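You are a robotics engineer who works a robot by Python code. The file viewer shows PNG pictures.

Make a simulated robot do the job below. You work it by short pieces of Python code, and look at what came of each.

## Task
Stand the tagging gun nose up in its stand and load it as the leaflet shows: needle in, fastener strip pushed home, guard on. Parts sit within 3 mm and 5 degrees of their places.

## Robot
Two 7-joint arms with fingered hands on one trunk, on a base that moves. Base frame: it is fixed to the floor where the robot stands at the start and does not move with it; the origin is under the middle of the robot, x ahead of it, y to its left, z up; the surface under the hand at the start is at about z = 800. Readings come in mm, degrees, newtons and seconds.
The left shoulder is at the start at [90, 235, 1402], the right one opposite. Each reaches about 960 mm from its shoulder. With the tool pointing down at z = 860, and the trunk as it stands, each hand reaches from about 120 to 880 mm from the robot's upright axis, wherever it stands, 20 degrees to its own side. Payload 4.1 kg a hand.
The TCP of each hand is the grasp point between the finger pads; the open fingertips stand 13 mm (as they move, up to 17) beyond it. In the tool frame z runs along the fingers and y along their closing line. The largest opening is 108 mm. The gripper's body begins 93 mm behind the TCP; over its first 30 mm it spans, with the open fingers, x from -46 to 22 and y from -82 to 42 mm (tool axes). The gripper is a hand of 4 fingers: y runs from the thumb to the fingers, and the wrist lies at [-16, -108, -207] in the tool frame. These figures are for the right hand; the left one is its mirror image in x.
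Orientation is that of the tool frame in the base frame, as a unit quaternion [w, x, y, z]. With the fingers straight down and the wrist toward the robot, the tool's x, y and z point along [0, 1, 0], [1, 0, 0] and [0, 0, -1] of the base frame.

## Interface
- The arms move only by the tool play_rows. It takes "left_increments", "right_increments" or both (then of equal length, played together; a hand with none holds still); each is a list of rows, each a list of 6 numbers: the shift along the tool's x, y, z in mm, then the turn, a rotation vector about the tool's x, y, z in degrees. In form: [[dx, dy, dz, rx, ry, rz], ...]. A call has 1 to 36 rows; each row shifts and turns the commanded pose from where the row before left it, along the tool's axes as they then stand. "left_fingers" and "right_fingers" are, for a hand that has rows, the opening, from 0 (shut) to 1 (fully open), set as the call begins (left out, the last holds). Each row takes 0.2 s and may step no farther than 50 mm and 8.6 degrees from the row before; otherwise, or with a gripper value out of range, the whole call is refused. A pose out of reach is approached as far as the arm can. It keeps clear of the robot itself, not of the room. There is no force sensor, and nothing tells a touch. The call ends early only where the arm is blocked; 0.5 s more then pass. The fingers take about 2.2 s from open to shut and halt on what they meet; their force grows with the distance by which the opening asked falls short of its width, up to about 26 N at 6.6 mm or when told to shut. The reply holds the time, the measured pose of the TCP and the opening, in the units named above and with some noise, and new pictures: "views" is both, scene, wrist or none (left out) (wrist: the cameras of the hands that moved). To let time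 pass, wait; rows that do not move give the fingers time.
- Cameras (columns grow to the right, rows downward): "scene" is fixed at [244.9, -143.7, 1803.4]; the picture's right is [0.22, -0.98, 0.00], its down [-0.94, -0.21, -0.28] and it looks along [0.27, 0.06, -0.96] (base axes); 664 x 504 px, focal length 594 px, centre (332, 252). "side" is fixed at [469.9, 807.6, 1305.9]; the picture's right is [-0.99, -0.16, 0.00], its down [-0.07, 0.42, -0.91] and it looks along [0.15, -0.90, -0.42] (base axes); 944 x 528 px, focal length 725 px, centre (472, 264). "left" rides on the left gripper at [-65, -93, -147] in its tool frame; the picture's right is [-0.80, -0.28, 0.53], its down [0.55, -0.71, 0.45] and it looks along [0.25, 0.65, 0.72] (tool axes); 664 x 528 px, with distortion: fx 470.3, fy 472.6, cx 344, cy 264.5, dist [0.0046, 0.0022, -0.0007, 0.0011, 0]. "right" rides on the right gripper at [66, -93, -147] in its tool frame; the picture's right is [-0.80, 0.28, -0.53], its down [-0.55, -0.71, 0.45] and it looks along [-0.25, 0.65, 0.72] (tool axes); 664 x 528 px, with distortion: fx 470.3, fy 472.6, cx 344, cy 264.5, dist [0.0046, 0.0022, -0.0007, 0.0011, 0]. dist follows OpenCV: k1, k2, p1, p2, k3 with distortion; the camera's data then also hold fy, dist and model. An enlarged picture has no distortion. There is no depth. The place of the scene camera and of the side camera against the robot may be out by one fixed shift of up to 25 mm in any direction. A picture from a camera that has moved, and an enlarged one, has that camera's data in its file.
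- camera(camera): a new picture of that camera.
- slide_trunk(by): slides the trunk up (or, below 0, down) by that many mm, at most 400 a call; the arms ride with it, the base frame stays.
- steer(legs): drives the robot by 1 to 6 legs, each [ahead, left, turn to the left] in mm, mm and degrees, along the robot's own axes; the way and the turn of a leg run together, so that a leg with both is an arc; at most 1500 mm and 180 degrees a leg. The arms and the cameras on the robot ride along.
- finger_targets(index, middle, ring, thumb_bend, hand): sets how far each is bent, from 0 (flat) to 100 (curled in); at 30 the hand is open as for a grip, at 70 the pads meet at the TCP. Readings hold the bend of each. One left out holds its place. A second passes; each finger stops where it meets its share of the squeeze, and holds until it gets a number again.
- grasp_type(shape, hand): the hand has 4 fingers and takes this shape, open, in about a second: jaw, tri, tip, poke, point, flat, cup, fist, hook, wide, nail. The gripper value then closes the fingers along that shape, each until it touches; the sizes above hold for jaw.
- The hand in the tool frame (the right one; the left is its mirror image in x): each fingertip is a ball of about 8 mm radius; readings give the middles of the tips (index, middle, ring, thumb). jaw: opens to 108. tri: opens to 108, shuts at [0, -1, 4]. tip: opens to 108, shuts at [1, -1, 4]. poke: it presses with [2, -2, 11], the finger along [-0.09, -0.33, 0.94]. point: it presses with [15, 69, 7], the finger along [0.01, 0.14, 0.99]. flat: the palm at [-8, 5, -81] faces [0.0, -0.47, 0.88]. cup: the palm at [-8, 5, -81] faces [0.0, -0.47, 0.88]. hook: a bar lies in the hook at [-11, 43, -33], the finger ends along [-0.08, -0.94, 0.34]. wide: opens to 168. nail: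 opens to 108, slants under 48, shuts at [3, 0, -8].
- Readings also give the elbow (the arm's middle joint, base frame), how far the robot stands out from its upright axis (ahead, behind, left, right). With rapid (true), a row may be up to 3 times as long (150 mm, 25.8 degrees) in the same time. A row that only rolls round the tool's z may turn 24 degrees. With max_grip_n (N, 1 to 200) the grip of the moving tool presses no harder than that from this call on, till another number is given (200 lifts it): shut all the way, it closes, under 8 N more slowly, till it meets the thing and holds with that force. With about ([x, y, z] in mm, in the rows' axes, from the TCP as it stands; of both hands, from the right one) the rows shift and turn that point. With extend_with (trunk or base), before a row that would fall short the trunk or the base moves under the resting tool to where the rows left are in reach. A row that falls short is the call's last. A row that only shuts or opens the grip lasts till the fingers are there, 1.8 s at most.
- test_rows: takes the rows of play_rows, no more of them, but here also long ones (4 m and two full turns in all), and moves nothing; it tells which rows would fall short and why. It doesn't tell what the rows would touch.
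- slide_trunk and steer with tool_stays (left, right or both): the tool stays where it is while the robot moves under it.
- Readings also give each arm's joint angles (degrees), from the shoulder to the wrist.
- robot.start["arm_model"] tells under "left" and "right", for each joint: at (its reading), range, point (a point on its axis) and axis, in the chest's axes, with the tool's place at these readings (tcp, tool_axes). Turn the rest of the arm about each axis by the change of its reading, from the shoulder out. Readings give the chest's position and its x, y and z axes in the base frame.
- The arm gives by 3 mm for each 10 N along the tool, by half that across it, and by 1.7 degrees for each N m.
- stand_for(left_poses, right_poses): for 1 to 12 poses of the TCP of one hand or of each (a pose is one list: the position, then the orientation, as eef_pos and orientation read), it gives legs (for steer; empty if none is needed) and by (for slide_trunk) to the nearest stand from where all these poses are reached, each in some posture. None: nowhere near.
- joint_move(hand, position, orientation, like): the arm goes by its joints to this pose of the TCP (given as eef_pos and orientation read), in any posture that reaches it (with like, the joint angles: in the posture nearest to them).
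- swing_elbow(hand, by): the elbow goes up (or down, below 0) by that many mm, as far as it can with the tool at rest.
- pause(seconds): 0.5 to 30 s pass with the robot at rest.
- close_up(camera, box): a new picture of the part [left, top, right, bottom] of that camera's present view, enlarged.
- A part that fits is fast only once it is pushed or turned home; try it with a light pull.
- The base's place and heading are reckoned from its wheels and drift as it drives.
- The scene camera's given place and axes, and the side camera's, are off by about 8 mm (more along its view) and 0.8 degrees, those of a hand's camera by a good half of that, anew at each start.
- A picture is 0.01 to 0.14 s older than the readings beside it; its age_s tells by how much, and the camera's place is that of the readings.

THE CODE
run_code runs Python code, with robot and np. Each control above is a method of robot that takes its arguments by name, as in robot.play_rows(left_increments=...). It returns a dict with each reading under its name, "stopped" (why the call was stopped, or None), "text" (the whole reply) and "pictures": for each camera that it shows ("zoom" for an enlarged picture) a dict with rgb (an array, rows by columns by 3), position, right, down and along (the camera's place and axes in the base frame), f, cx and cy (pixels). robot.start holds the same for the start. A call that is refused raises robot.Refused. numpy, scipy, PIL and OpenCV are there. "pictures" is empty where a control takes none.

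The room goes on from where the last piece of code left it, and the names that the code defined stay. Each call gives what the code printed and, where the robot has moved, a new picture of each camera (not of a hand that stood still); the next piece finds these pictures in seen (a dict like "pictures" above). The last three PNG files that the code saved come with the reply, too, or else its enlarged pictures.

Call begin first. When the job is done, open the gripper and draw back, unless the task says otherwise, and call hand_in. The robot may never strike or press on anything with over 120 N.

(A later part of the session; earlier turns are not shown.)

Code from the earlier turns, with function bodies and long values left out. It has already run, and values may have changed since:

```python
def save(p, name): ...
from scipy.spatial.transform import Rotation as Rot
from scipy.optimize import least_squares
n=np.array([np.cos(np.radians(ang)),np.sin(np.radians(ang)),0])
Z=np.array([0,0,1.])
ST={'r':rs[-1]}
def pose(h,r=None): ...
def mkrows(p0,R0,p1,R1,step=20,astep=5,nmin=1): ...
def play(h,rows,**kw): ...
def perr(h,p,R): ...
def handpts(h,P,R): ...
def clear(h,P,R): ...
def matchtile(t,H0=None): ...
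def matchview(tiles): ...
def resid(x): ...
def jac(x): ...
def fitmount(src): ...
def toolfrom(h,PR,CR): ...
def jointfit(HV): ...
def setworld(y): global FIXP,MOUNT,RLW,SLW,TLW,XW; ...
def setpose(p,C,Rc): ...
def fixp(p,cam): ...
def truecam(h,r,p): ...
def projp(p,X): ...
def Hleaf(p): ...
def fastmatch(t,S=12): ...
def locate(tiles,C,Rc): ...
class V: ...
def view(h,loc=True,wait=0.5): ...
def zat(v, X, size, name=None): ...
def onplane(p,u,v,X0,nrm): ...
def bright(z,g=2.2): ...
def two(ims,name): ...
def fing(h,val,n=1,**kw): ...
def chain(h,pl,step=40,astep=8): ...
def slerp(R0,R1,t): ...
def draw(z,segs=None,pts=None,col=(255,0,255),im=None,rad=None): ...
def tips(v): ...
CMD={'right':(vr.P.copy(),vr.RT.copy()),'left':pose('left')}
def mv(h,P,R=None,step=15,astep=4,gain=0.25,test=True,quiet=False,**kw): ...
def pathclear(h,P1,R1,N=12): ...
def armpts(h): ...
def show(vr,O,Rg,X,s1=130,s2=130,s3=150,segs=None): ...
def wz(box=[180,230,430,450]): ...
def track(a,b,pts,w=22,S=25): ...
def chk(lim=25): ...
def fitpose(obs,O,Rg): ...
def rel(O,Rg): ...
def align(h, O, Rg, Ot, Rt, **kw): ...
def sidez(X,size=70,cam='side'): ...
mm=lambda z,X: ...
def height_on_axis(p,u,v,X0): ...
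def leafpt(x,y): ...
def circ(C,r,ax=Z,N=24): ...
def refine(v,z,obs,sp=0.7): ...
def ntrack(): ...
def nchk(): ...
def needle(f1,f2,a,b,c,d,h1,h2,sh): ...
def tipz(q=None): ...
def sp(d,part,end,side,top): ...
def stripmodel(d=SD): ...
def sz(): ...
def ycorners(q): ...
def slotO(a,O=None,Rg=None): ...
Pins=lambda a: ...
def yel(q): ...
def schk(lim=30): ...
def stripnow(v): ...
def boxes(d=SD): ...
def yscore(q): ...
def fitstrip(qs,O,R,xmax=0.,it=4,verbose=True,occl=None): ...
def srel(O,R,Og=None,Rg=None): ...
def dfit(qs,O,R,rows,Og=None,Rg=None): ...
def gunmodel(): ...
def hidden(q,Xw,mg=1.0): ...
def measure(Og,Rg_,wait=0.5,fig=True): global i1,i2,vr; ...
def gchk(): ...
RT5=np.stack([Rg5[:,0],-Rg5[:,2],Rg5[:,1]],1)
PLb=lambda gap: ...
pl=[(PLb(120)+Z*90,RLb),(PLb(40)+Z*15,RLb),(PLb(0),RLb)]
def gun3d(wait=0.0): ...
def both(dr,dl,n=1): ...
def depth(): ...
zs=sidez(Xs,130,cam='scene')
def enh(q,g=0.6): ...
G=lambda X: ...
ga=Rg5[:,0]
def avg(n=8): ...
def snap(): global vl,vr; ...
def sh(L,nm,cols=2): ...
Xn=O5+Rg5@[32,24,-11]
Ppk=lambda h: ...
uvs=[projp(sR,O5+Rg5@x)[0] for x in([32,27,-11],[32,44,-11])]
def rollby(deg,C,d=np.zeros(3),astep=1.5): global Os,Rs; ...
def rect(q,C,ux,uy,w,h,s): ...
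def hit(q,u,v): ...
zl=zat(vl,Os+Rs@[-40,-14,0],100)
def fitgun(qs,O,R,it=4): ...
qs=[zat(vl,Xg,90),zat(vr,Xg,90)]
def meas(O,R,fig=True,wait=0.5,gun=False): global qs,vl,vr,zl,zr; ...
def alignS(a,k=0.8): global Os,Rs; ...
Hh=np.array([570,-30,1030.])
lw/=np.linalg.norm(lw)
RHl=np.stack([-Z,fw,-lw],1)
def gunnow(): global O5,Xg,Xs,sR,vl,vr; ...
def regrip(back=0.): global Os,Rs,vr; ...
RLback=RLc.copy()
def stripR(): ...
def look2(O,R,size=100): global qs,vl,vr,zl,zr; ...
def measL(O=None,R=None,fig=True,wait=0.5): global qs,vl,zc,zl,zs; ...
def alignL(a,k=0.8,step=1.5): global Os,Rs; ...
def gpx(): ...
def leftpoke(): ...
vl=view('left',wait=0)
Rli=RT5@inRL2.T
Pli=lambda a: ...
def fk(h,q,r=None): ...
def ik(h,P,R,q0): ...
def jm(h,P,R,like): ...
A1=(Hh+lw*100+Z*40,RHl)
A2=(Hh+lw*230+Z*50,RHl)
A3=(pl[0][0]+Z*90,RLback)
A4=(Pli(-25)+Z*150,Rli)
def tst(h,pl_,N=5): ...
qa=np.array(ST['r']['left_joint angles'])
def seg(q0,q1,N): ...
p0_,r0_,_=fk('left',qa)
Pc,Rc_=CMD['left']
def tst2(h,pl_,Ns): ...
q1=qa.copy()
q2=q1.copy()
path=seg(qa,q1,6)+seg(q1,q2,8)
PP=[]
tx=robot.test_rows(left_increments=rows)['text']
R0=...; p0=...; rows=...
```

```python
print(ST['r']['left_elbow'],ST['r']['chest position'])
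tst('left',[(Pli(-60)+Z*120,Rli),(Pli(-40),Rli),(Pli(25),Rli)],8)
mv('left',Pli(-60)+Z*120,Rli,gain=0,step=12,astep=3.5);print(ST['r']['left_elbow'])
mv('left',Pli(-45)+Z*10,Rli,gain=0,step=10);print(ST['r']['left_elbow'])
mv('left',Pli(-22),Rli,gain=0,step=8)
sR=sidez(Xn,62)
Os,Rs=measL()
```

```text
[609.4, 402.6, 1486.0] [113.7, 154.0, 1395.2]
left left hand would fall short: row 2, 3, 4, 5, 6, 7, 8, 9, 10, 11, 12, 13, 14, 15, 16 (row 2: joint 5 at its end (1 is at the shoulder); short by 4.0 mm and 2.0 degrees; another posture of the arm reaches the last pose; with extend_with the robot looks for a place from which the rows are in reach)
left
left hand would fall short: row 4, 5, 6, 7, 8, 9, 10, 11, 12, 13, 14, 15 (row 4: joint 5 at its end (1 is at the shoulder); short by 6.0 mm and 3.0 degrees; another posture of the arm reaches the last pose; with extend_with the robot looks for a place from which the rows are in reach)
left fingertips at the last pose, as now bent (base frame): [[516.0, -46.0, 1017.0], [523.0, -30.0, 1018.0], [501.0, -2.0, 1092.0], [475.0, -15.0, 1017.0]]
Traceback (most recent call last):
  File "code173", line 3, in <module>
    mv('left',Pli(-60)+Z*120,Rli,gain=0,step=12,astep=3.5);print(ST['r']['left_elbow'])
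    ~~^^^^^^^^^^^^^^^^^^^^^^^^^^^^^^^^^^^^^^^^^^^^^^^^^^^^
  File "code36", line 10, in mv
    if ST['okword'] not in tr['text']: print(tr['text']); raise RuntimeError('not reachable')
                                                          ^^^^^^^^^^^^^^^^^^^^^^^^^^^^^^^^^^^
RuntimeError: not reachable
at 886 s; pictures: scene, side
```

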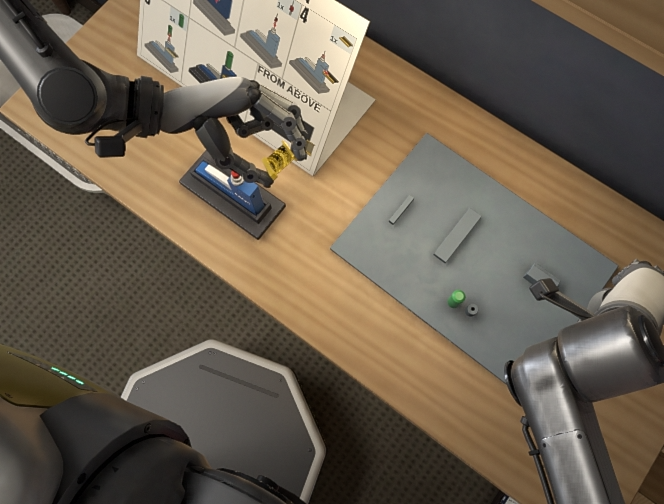

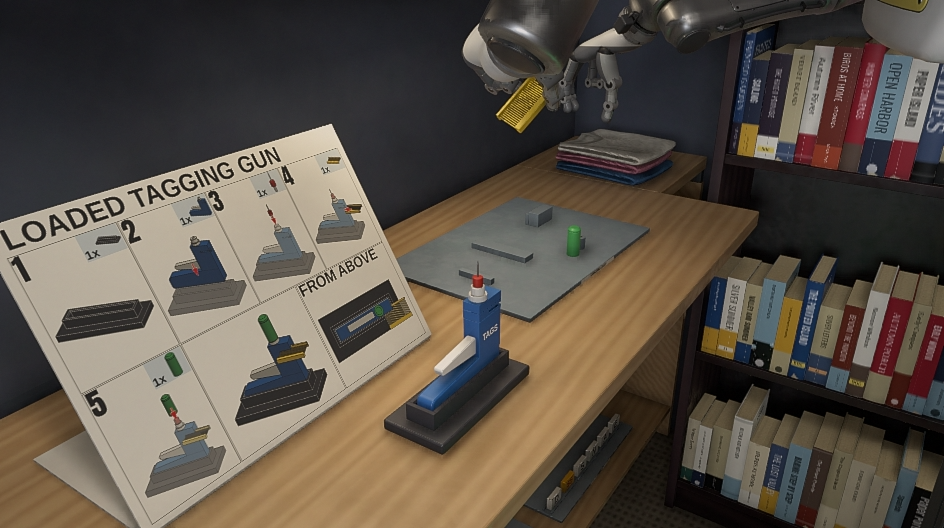

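```python
ST['r']=robot.pause(seconds=0.5);qa2=np.array(ST['r']['left_joint angles'])
q1=qa2.copy();q1[5]=-25
for q in seg(qa2,q1,6):
    p,Rr,J=fk('left',q);print(np.round(q),np.round(p),np.round(clear('left',p,Rr)),round(handpts('left',p,Rr)[:,2].min()))
def sweep(q,dirn):
    p,Rr,J=fk('left',q);q=q.copy();z0=J[3][2]
    for dz in np.arange(20,420,20)*dirn:
        def f(x):
            a,b,JJ=fk('left',x);return np.r_[a-p,np.degrees(Rot.from_matrix(b@Rr.T).as_rotvec())*3,JJ[3][2]-z0-dz,(x-q)*0.01]
        s=least_squares(f,q);q=s.x
        if s.cost>2: break
        if abs(dz)%60==0: print('  ',dz,np.round(q),np.round(fk('left',q)[2][3]))
sweep(q1,-1)
print('from the earlier state');sweep(np.array([37.3,38.6,-70.9,132.8,134.1,-12.9,-2.3]),-1)
```

```text
[  98.   36. -114.  133.  159.   34.  -14.] [ 476.    1. 1113.] [204. 253.] 1058
[  98.   36. -114.  133.  159.   22.  -14.] [ 433.   19. 1102.] [241. 249.] 1054
[  98.   36. -114.  133.  159.   11.  -14.] [ 393.   45. 1096.] [260. 240.] 1045
[  98.   36. -114.  133.  159.   -1.  -14.] [ 357.   78. 1097.] [283. 231.] 1036
[  98.   36. -114.  133.  159.  -13.  -14.] [ 328.  116. 1103.] [311. 230.] 1035
[  98.   36. -114.  133.  159.  -25.  -14.] [ 306.  157. 1115.] [343. 236.] 1041
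   -60 [  86.   43. -104.  137.  132.  -31.   11.] [ 605.  464. 1425.]
   -120 [ 74.  46. -93. 139. 120. -41.  22.] [ 590.  505. 1365.]
   -180 [ 63.  46. -82. 139. 113. -51.  29.] [ 567.  531. 1305.]
   -240 [ 51.  45. -70. 139. 108. -62.  33.] [ 537.  543. 1245.]
   -300 [ 41.  40. -59. 139. 105. -74.  36.] [ 499.  542. 1185.]
   -360 [ 30.  33. -48. 139. 102. -88.  39.] [ 451.  525. 1125.]
from the earlier state
   -60 [ 23.  34. -61. 135. 105. -24.  21.] [ 406.  539. 1100.]
   -120 [  7.  23. -47. 135.  95. -46.  27.] [ 302.  499. 1040.]
at 887 s; pictures: scene, side
```

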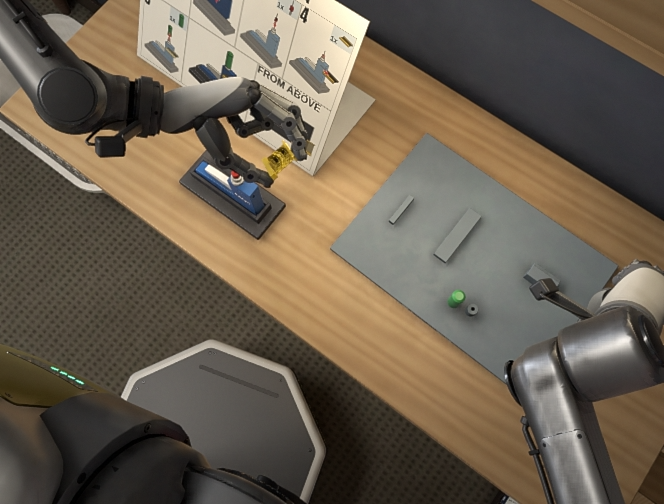

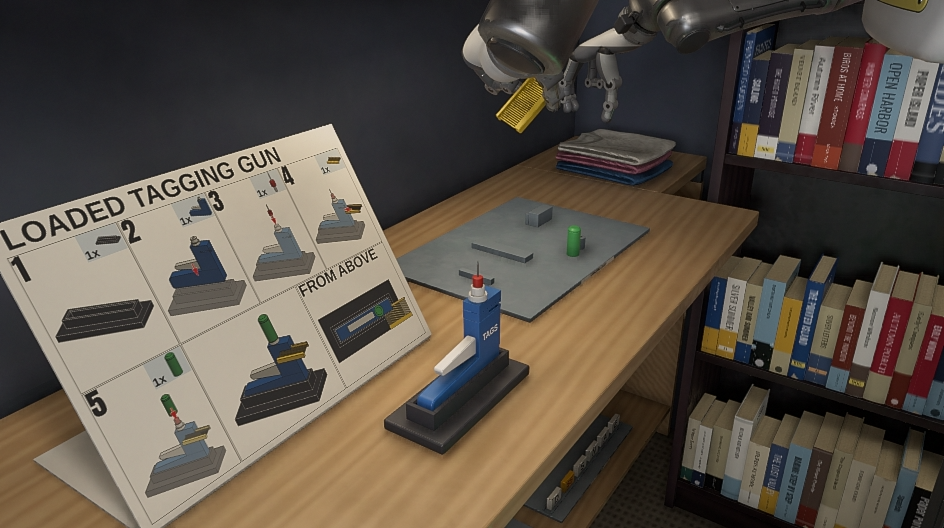

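```python
q1=qa2.copy();q1[5]=-14
p0_,r0_,_=fk('left',qa2);Pc,Rc_=CMD['left'];p0,R0=CMD['left'];rows=[]
for q in seg(qa2,q1,6):
    p,Rr,J=fk('left',q);p=p+(Pc-p0_);Rr=Rr@r0_.T@Rc_;rows+=mkrows(p0,R0,p,Rr,12,3.5);p0,R0=p,Rr
tx=robot.test_rows(left_increments=rows)['text'];print(tx[:120])
if ST['okword'] in tx:
    r=play('left',rows);print(r['stopped'],r['left_joint angles'],r['left_grip_width'],perr('left',p0,R0));CMD['left']=(p0,R0)
    if r['left_joint angles'][5]<-5:
        for by in(-150,-170):
            r=robot.swing_elbow(hand='left',by=by);ST['r']=r;print(r['stopped'],r['left_joint angles'],r['left_elbow'],r['left_grip_width'],perr('left',p0,R0))
        tst('left',[(Pli(-60)+Z*120,Rli),(Pli(-40),Rli),(Pli(25),Rli)],10)
```

```text
every row is in reach
left fingertips at the last pose, as now bent (base frame): [[323.0, 92.0, 1101.0], [332.0, 97.0, 
None [96.3, 38.7, -111.8, 136.2, 143.7, -14.0, 1.1] 32.3 (array([1.55, 0.01, 1.1 ]), array([ 0.01, -0.17, -0.17]))
None [67.6, 46.9, -87.9, 140.4, 101.1, -37.9, 36.6] [579.2, 527.7, 1325.7] 32.3 (array([2.05, 1.91, 0.7 ]), array([ 0.23, -0.29, -0.03]))
None [36.9, 38.1, -56.2, 140.0, 93.5, -71.2, 40.9] [487.8, 539.5, 1156.2] 32.3 (array([1.55, 1.41, 1.6 ]), array([ 0.08, -0.22,  0.19]))
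left every row is in reach
left fingertips at the last pose, as now bent (base frame): [[549.0, 30.0, 896.0], [556.0, 46.0, 897.0], [534.0, 74.0, 971.0], [508.0, 60.0, 896.0]]
at 895 s; pictures: scene, left, side
```

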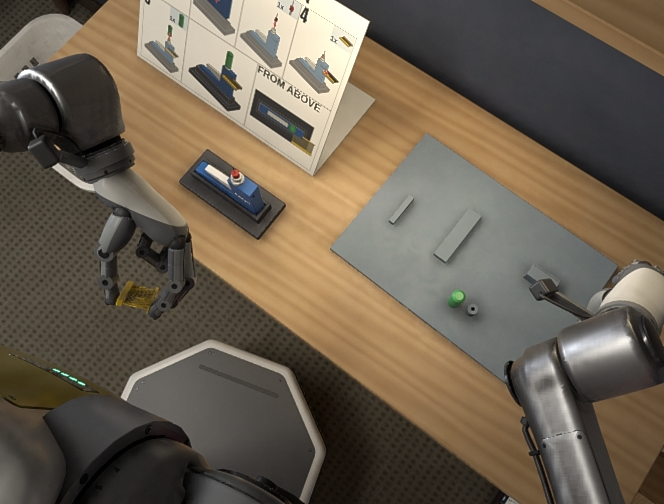

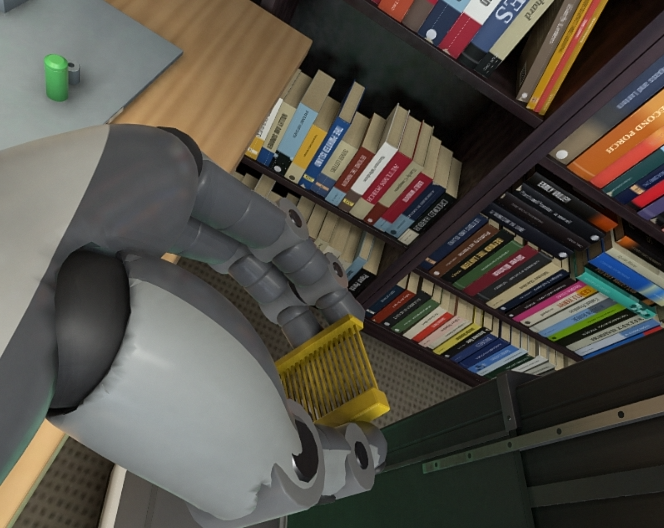

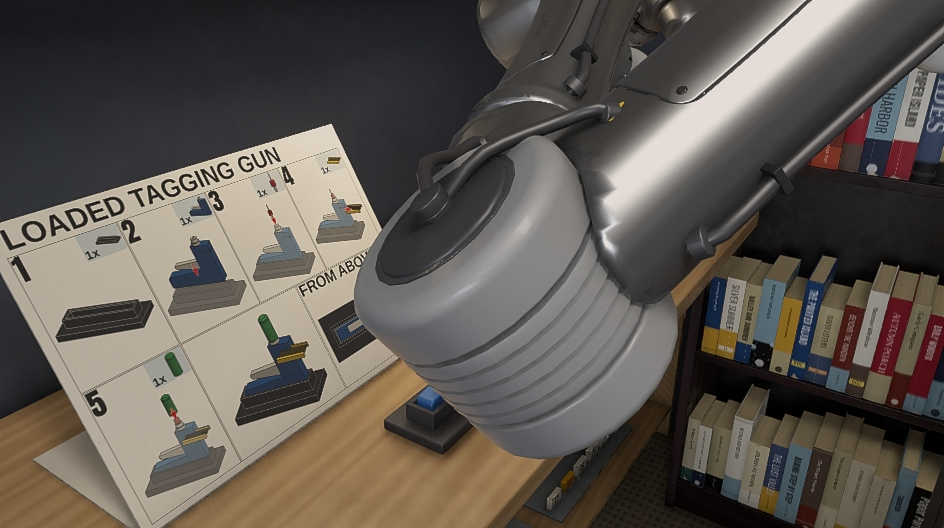

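```python
import inspect
mv('left',Pli(-60)+Z*120,Rli,gain=0,step=12,astep=3.5)
mv('left',Pli(-40),Rli,gain=0,step=8)
mv('left',Pli(-22),Rli,gain=0,step=4)
sR=sidez(Xn,62)
Os,Rs=measL()
```

```text
left at [ 497.8  -27.4 1020.6] err [-0.14 -0.07 -0.1 ] [-0.13  0.17  0.02] q [47, 10, -85, 121, 6, -106, 87] w 33.9
left at [506.5  -8.1 902.8] err [0.33 1.   2.07] [-0.13  0.17  0.02] q [41, 14, -94, 109, -2, -90, 91] w 33.9
left at [514.    6.6 902.9] err [ 0.42 -0.7   2.13] [-0.13  0.17  0.02] q [41, 17, -93, 111, -2, -89, 91] w 33.9
left leaflet pts 11 (array([ 0.05,  0.07, -0.06,  1.05,  0.66, -0.37]), 0.06)
  strip fit n [38, 0] med 0.079
  nose along/out/up [-22.44   3.66  -2.05]  rot about e,n,z [-1.2  -3.14 -2.7 ]
  gun px (-0.1, -0.1, 1.0) tips [[-79.6, -17.2, -14.7], [-61.8, -16.4, -15.5], [-68.4, -17.9, 34.6]] w 33.9 in hand [48.1 19.4  6.5]
at 905 s; pictures: scene, left, side, a.png, b.png
```

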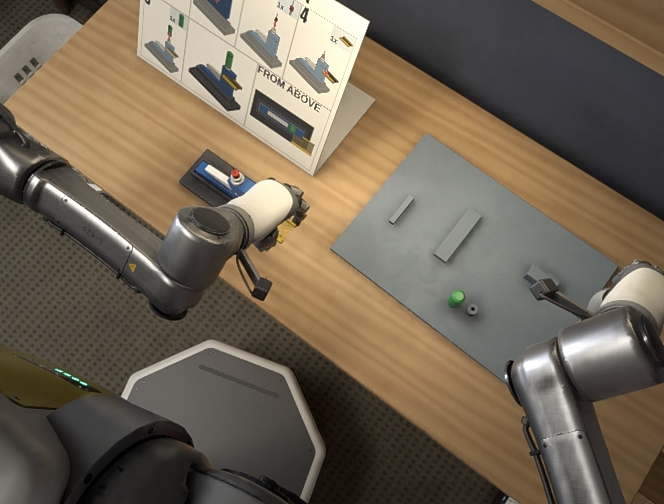

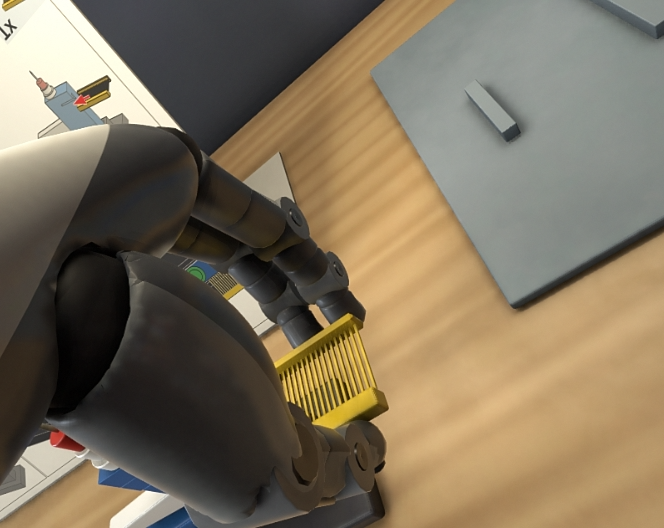

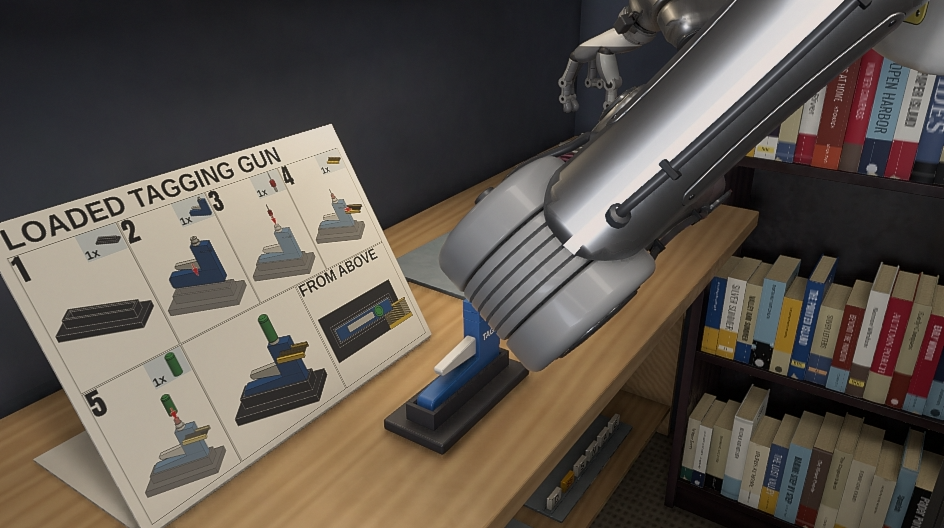

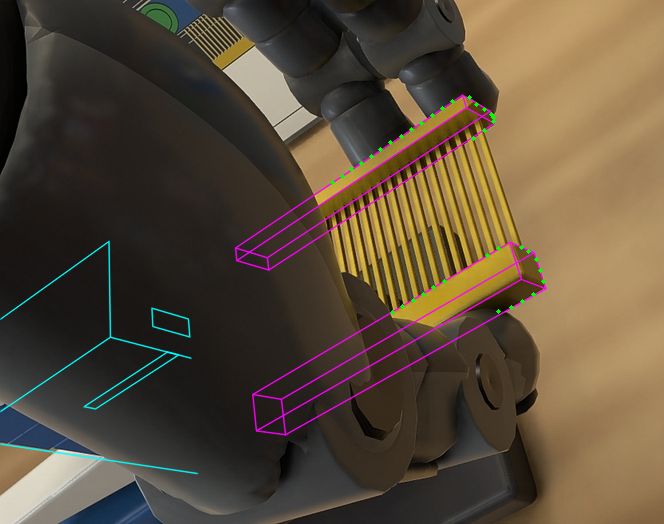

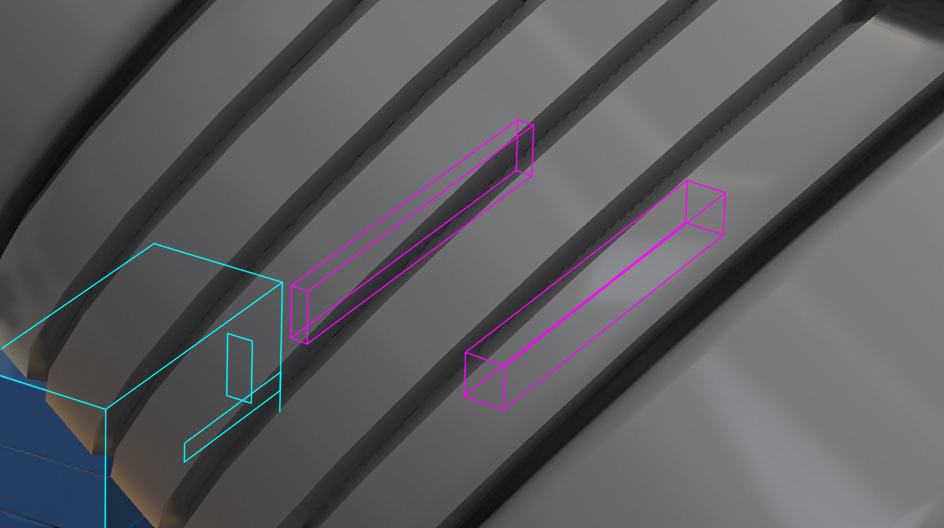

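```python
r=robot.swing_elbow(hand='left',by=-60);ST['r']=r;print(r['stopped'],r['left_elbow'],r['left_joint angles'],r['left_eef_pos'],r['left_grip_width'])
ST['r']=robot.pause(seconds=0.5)
sR=sidez(Xn,62)
Os,Rs=measL()
```

```text
None [393.1, 396.1, 1050.3] [25.4, 12.3, -79.5, 108.0, -11.5, -87.5, 71.8] [514.6, 6.8, 901.1] 33.9
left leaflet pts 11 (array([ 0.04,  0.  , -0.09,  0.77,  0.24,  0.46]), 0.08)
  strip fit n [31, 53] med 0.103
  nose along/out/up [-22.4    1.61  -0.16]  rot about e,n,z [ 0.45 -0.76 -0.7 ]
  gun px (-0.0, 0.0, 0.99) tips [[-79.5, -17.9, -15.1], [-61.7, -17.0, -15.9], [-68.3, -18.6, 34.2]] w 33.9 in hand [48.1 17.1  3.9]
at 907 s; pictures: scene, side, a.png, b.png
```

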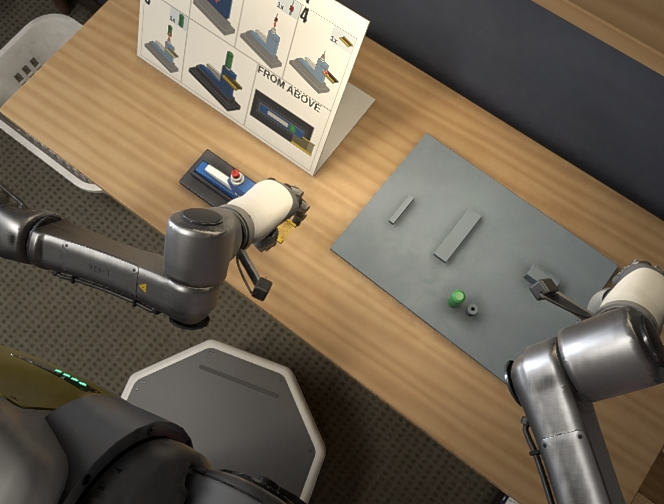

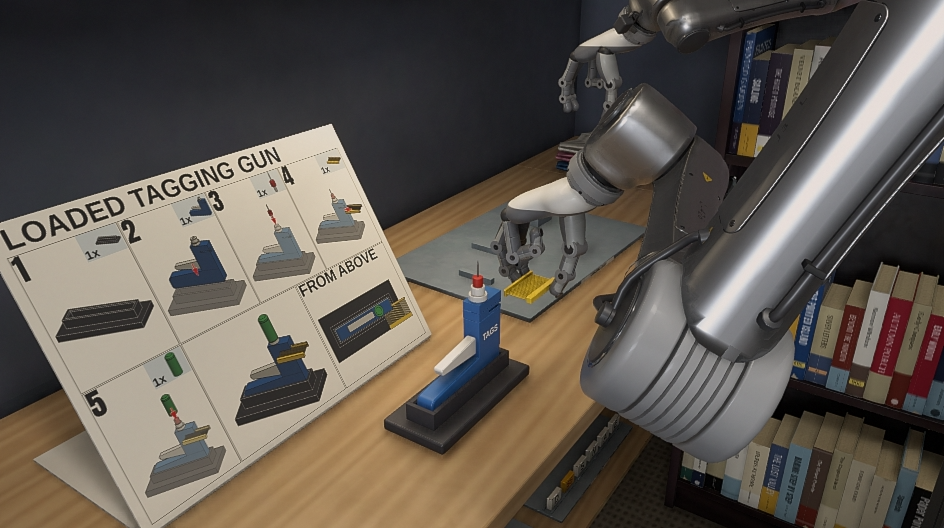

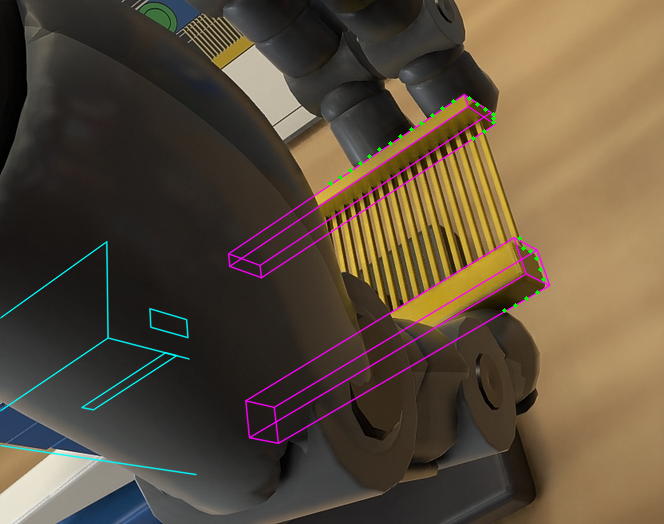

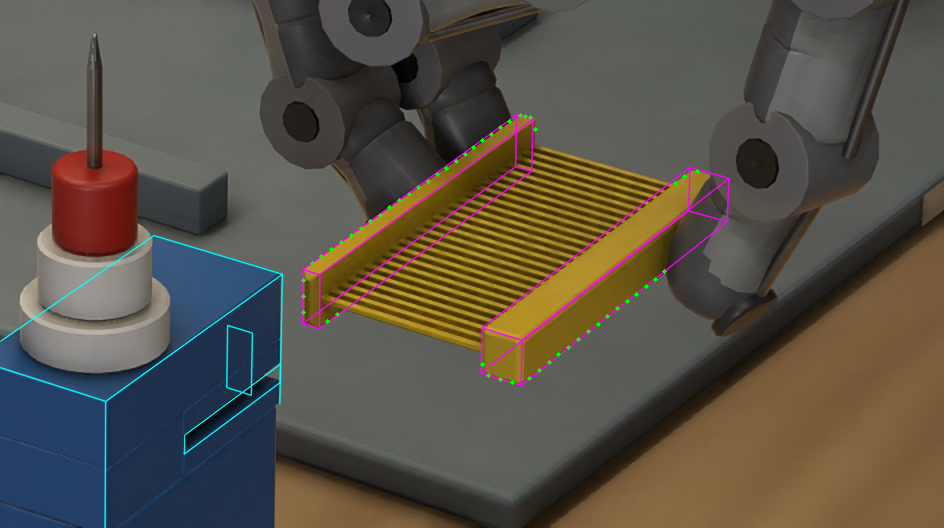

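```python
alignL(-7,0.9,3);Os,Rs=measL(Os,Rs,fig=False)
alignL(-3.5,0.8);Os,Rs=measL(Os,Rs)
```

```text
left leaflet pts 12 (array([-0.01, -0.05, -0.06,  0.7 ,  0.33,  0.49]), 0.05)
  strip fit n [29, 48] med 0.097
  nose along/out/up [-7.71  0.31  0.21]  rot about e,n,z [-0.03 -0.26 -0.58]
  gun px (-0.0, 0.0, 1.0) tips [[-64.8, -17.9, -13.9], [-47.0, -16.8, -14.5], [-54.0, -18.9, 35.5]] w 33.9 in hand [48.2 17.5  4.2]
left leaflet pts 14 (array([-0.1 ,  0.03, -0.02,  1.08,  0.3 ,  0.59]), 0.05)
  strip fit n [31, 46] med 0.058
  nose along/out/up [-3.46  0.35 -0.19]  rot about e,n,z [ 0.03 -0.12 -0.11]
  gun px (-0.0, 0.0, 0.99) tips [[-60.5, -18.5, -14.4], [-42.7, -17.3, -14.9], [-50.1, -19.5, 35.1]] w 33.9 in hand [48.2 17.5  4. ]
at 911 s; pictures: scene, left, side, a.png, b.png
```

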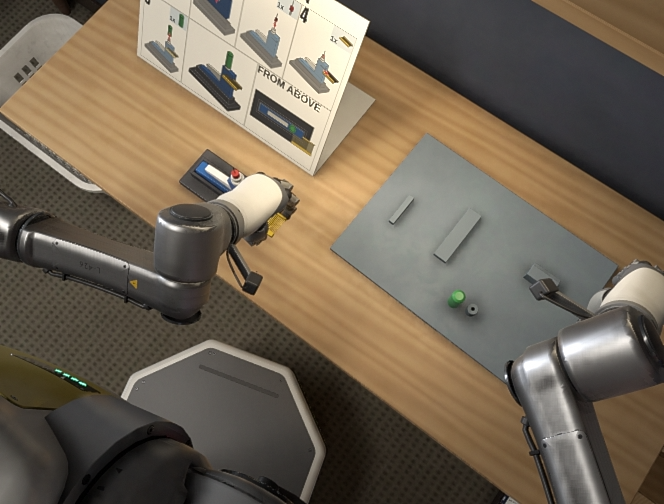

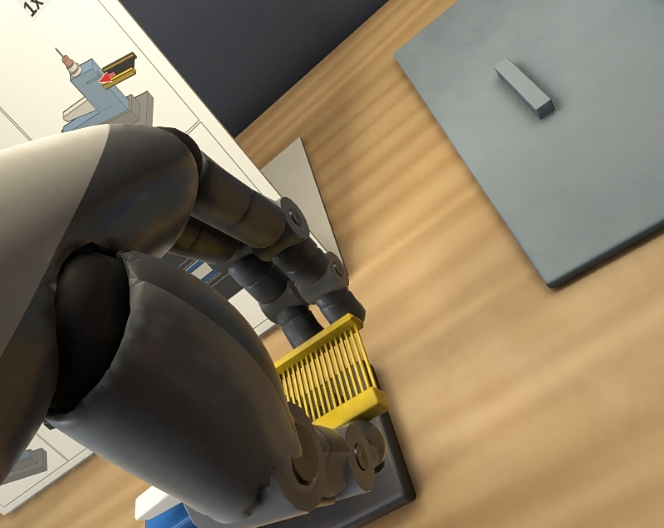

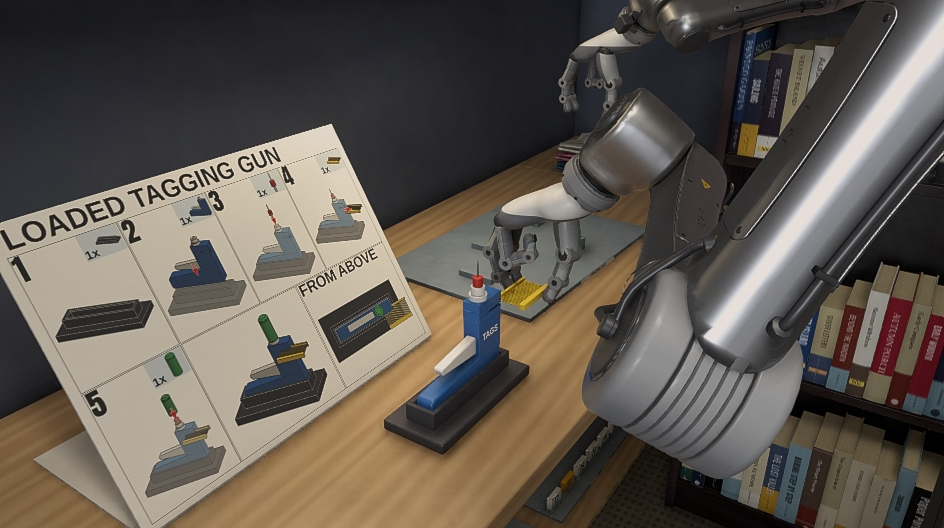

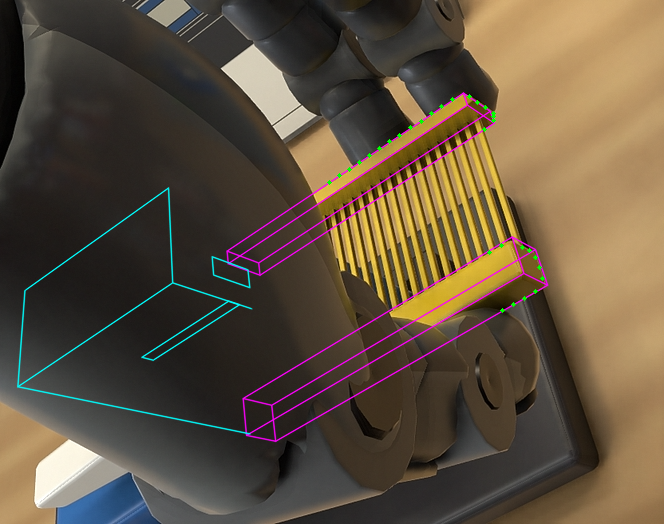

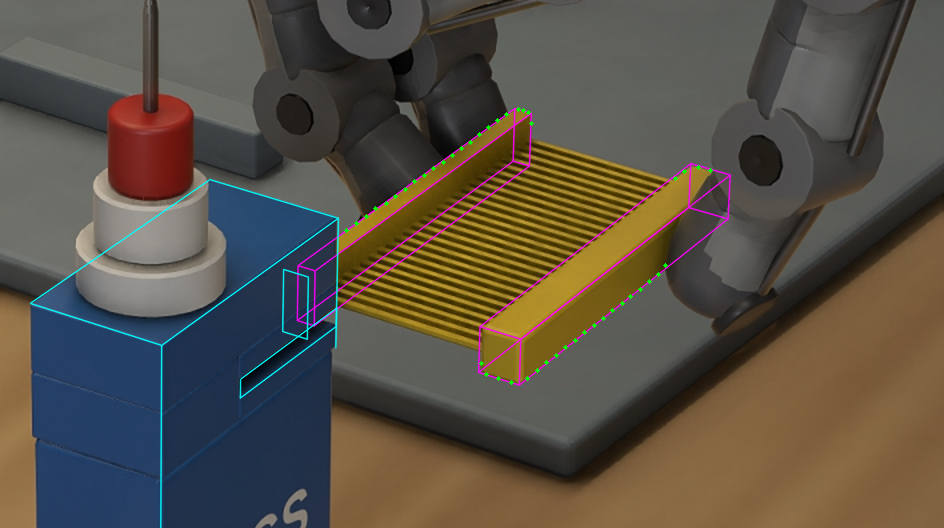

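```python
alignL(-1.5,0.8);Os,Rs=measL(Os,Rs,fig=False)
ok=True
for i in range(3):
    both(0*ga,ga*2,2);Os=Os+ga*2
    if gpx(): ok=False;break
Os,Rs=measL(Os,Rs);print(ok)
```

```text
left leaflet pts 14 (array([-0.06,  0.06, -0.07,  0.71,  0.27, -0.41]), 0.04)
  strip fit n [26, 41] med 0.066
  nose along/out/up [-1.62  1.29 -0.71]  rot about e,n,z [-0.3  -0.63 -1.4 ]
  gun px (0.0, 0.0, 0.99) tips [[-58.9, -18.6, -13.3], [-40.1, -16.5, -13.8], [-48.5, -18.9, 35.5]] w 34.0 in hand [48.3 18.8  5.2]
gun (2.4, 1.9, 0.98)
gun (-0.2, 1.4, 0.98)
gun (-0.2, 1.4, 0.98)
left leaflet pts 14 (array([-0.03,  0.04, -0.1 ,  0.92,  0.42, -0.36]), 0.05)
  strip fit n [31, 40] med 0.068
  nose along/out/up [ 4.62  1.35 -0.77]  rot about e,n,z [-0.26 -0.55 -1.42]
  gun px (-0.2, 1.4, 0.98) tips [[-52.7, -18.2, -14.1], [-33.6, -17.4, -14.9], [-41.7, -19.5, 35.2]] w 34.3 in hand [47.8 18.6  4.7]
True
at 916 s; pictures: scene, left, side, a.png, b.png
```

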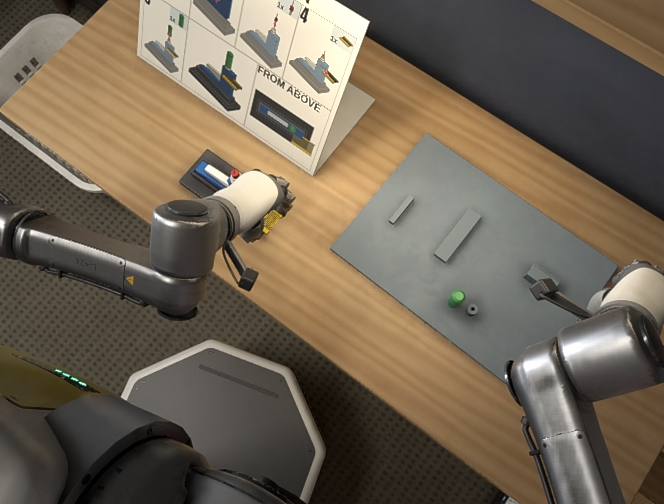

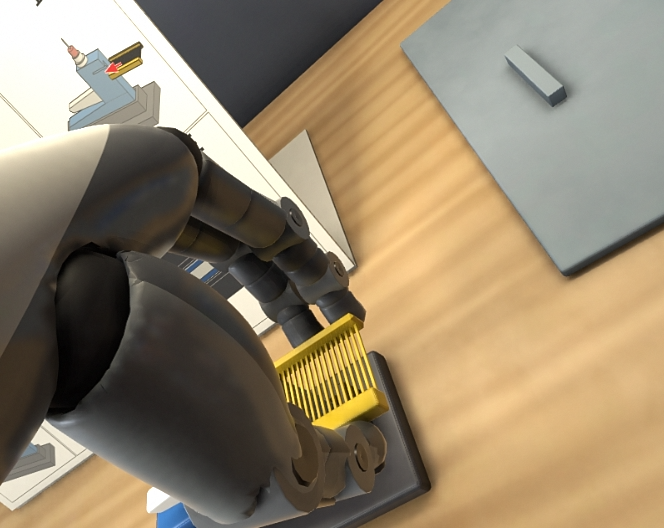

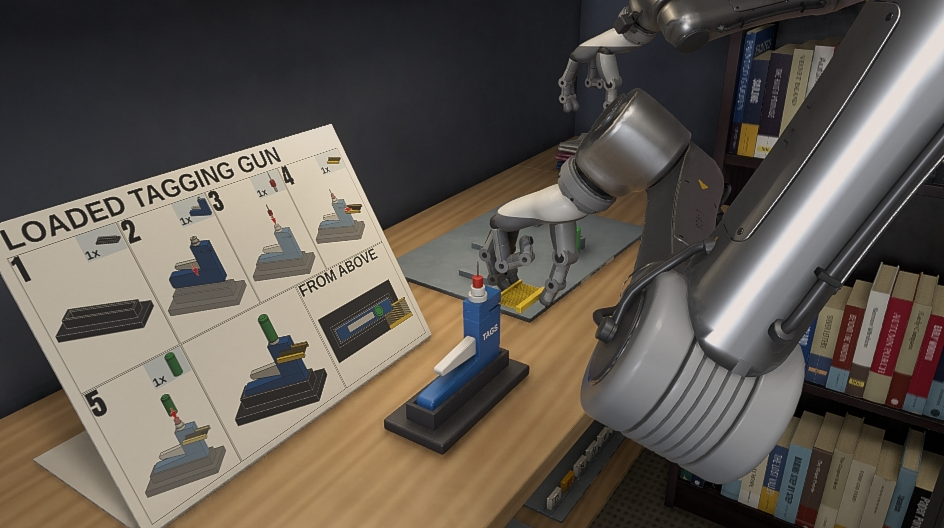

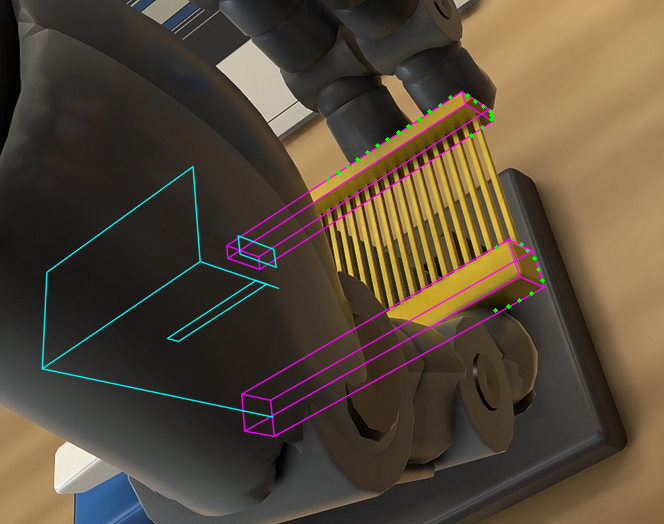

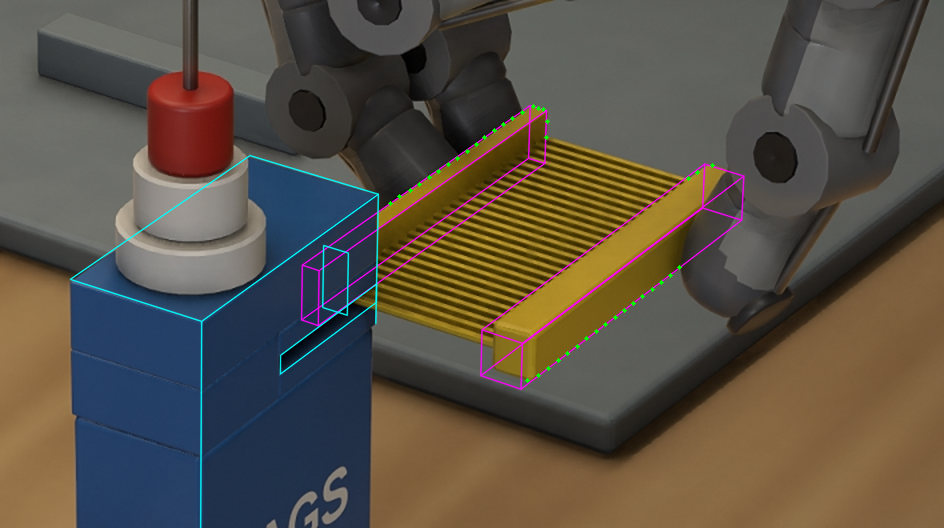

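```python
O2,R2=measL(Os-ga*1.5,Rs)
save(sidez(slotO(0)+RT5@[-8,-10,0],40),'c.png')
```

```text
left leaflet pts 14 (array([-0.03,  0.04, -0.1 ,  0.9 ,  0.43, -0.38]), 0.04)
  strip fit n [31, 43] med 0.107
  nose along/out/up [4.68 0.11 0.28]  rot about e,n,z [ 0.18  0.47 -0.34]
  gun px (-0.2, 1.4, 0.98) tips [[-52.7, -18.2, -14.0], [-33.6, -17.4, -14.9], [-41.7, -19.5, 35.2]] w 34.3 in hand [47.9 17.4  3.6]
at 917 s; pictures: scene, side, a.png, b.png, c.png
```

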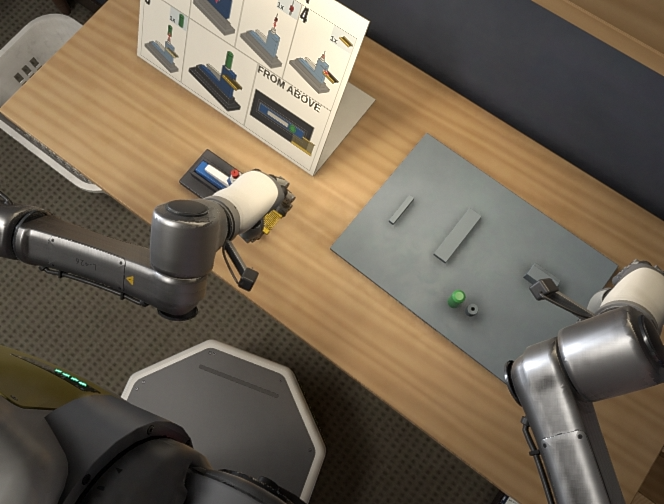

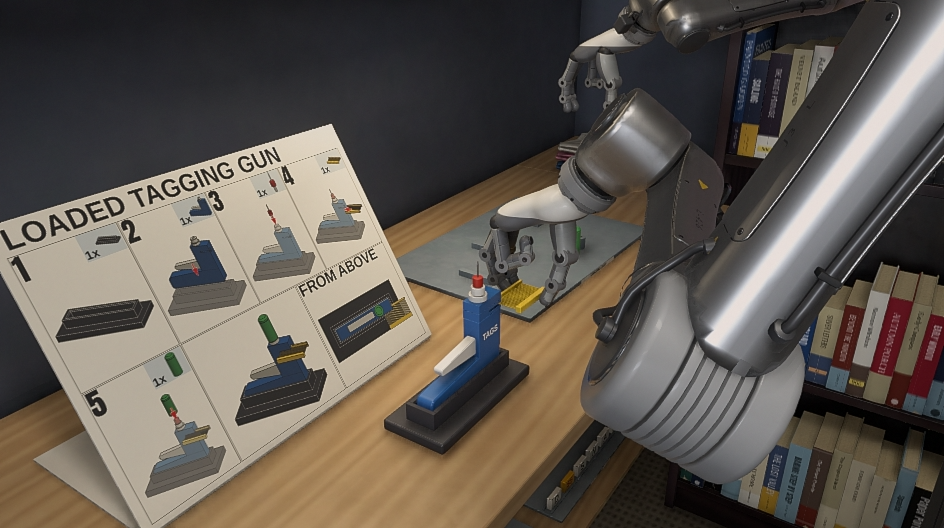

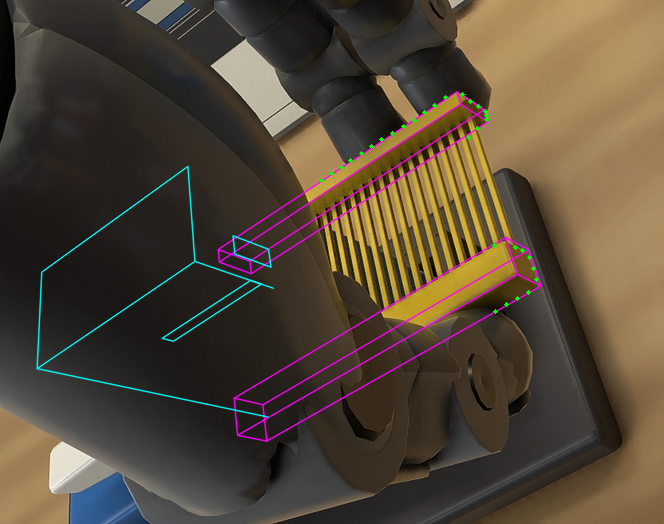

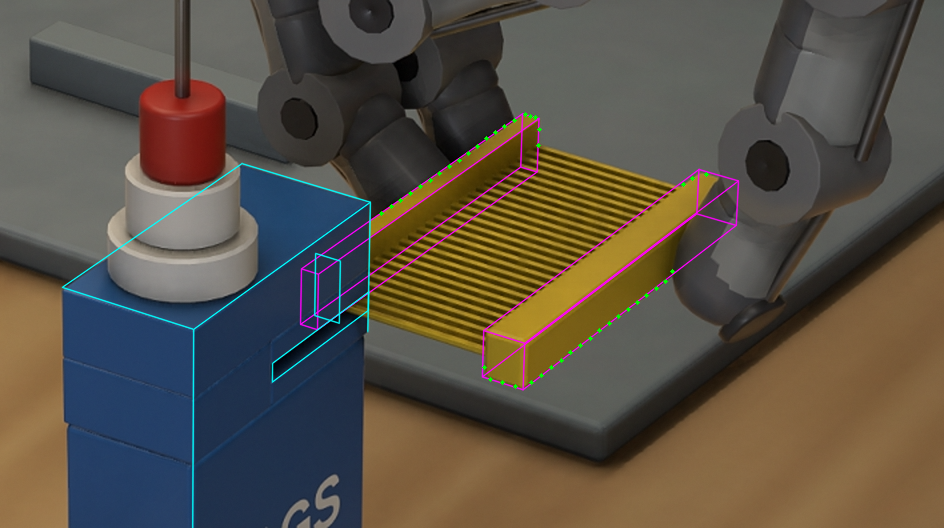

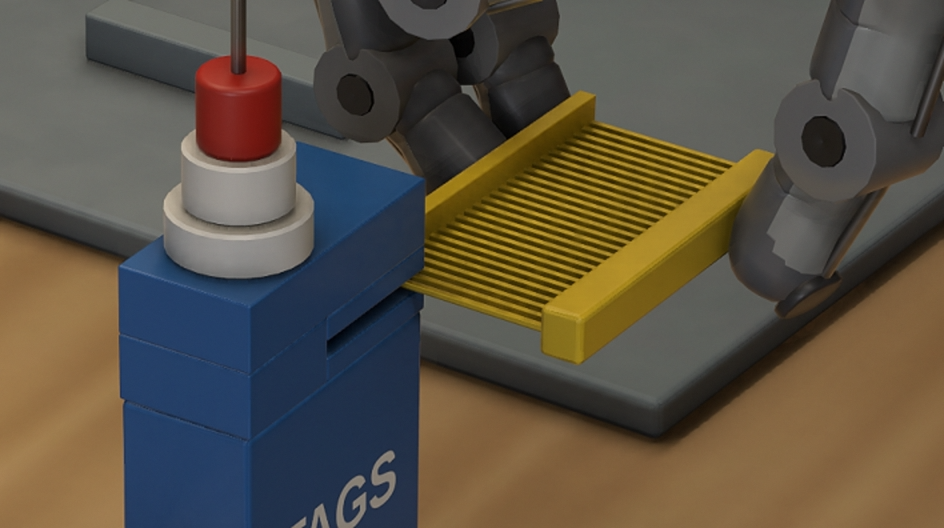

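```python
Os,Rs=O2,R2
def measL2(O,R,fig=False,wait=0.5):
    global vl,zl,zs,qs
    vl=view('left',wait=wait)
    Xc=O+R@[-22,-14,0];zl=zat(vl,Xc,100);zs=sidez(Xc,75);qs=[zl,zs];best=None
    for d in (0*ga,-1.5*ga,ga):
        O2,R2,rows=fitstrip(qs,O+d,R,it=6,verbose=False,occl=lambda qi,bi,X:hidden(qs[qi],O+R@X) or (qi==0 and X[0]>-28))
        res=np.array([abs((projp(qs[r[0]],O2+R2@r[1])[0]-r[2])@r[3]) for r in rows]);sc=(res<2.5).sum()
        if best is None or sc>best[0]: best=(sc,O2,R2,rows)
    sc,O2,R2,rows=best;print('  inliers',sc,len(rows));srel(O2,R2)
    t=track(sR,sidez(Xn,62),uvs[:1],w=30,S=60)[0]
    print('  gun px',t,'w',ST['r']['left_grip_width'],'in hand',np.round(vl.RT.T@(O2-vl.P),1))
    if fig: dfit(qs,O2,R2,rows)
    return O2,R2,t
for a in (10,15,20):
    alignL(a,0.6);Os,Rs,t=measL2(Os,Rs,fig=(a==20))
    if abs(t[0])>5 or abs(t[1])>5: print('gun moved');dfit(qs,Os,Rs,[]);break
```

```text
left leaflet pts 16 (array([-0.  ,  0.05, -0.04,  1.51,  0.76,  0.18]), 0.06)
  inliers 63 70
  nose along/out/up [10.01 -0.02  0.61]  rot about e,n,z [-0.24  0.46  0.17]
  gun px (-0.2, 1.4, 0.98) w 34.3 in hand [47.9 17.4  3.2]
left leaflet pts 18 (array([-0.02,  0.06, -0.09,  1.43,  0.26,  0.06]), 0.07)
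  inliers 61 67
  nose along/out/up [15.24 -0.24  0.75]  rot about e,n,z [-0.43  0.98  0.26]
  gun px (-0.1, 1.5, 0.98) w 34.3 in hand [48.  17.5  2.9]
left leaflet pts 20 (array([-0.08,  0.05, -0.06,  1.08,  0.88,  0.09]), 0.06)
  inliers 62 67
  nose along/out/up [20.32 -0.35  0.79]  rot about e,n,z [-0.82  0.74  0.3 ]
  gun px (-0.1, 1.7, 0.93) w 34.3 in hand [48.7 17.2  2.1]
at 922 s; pictures: scene, left, side, a.png, b.png
```

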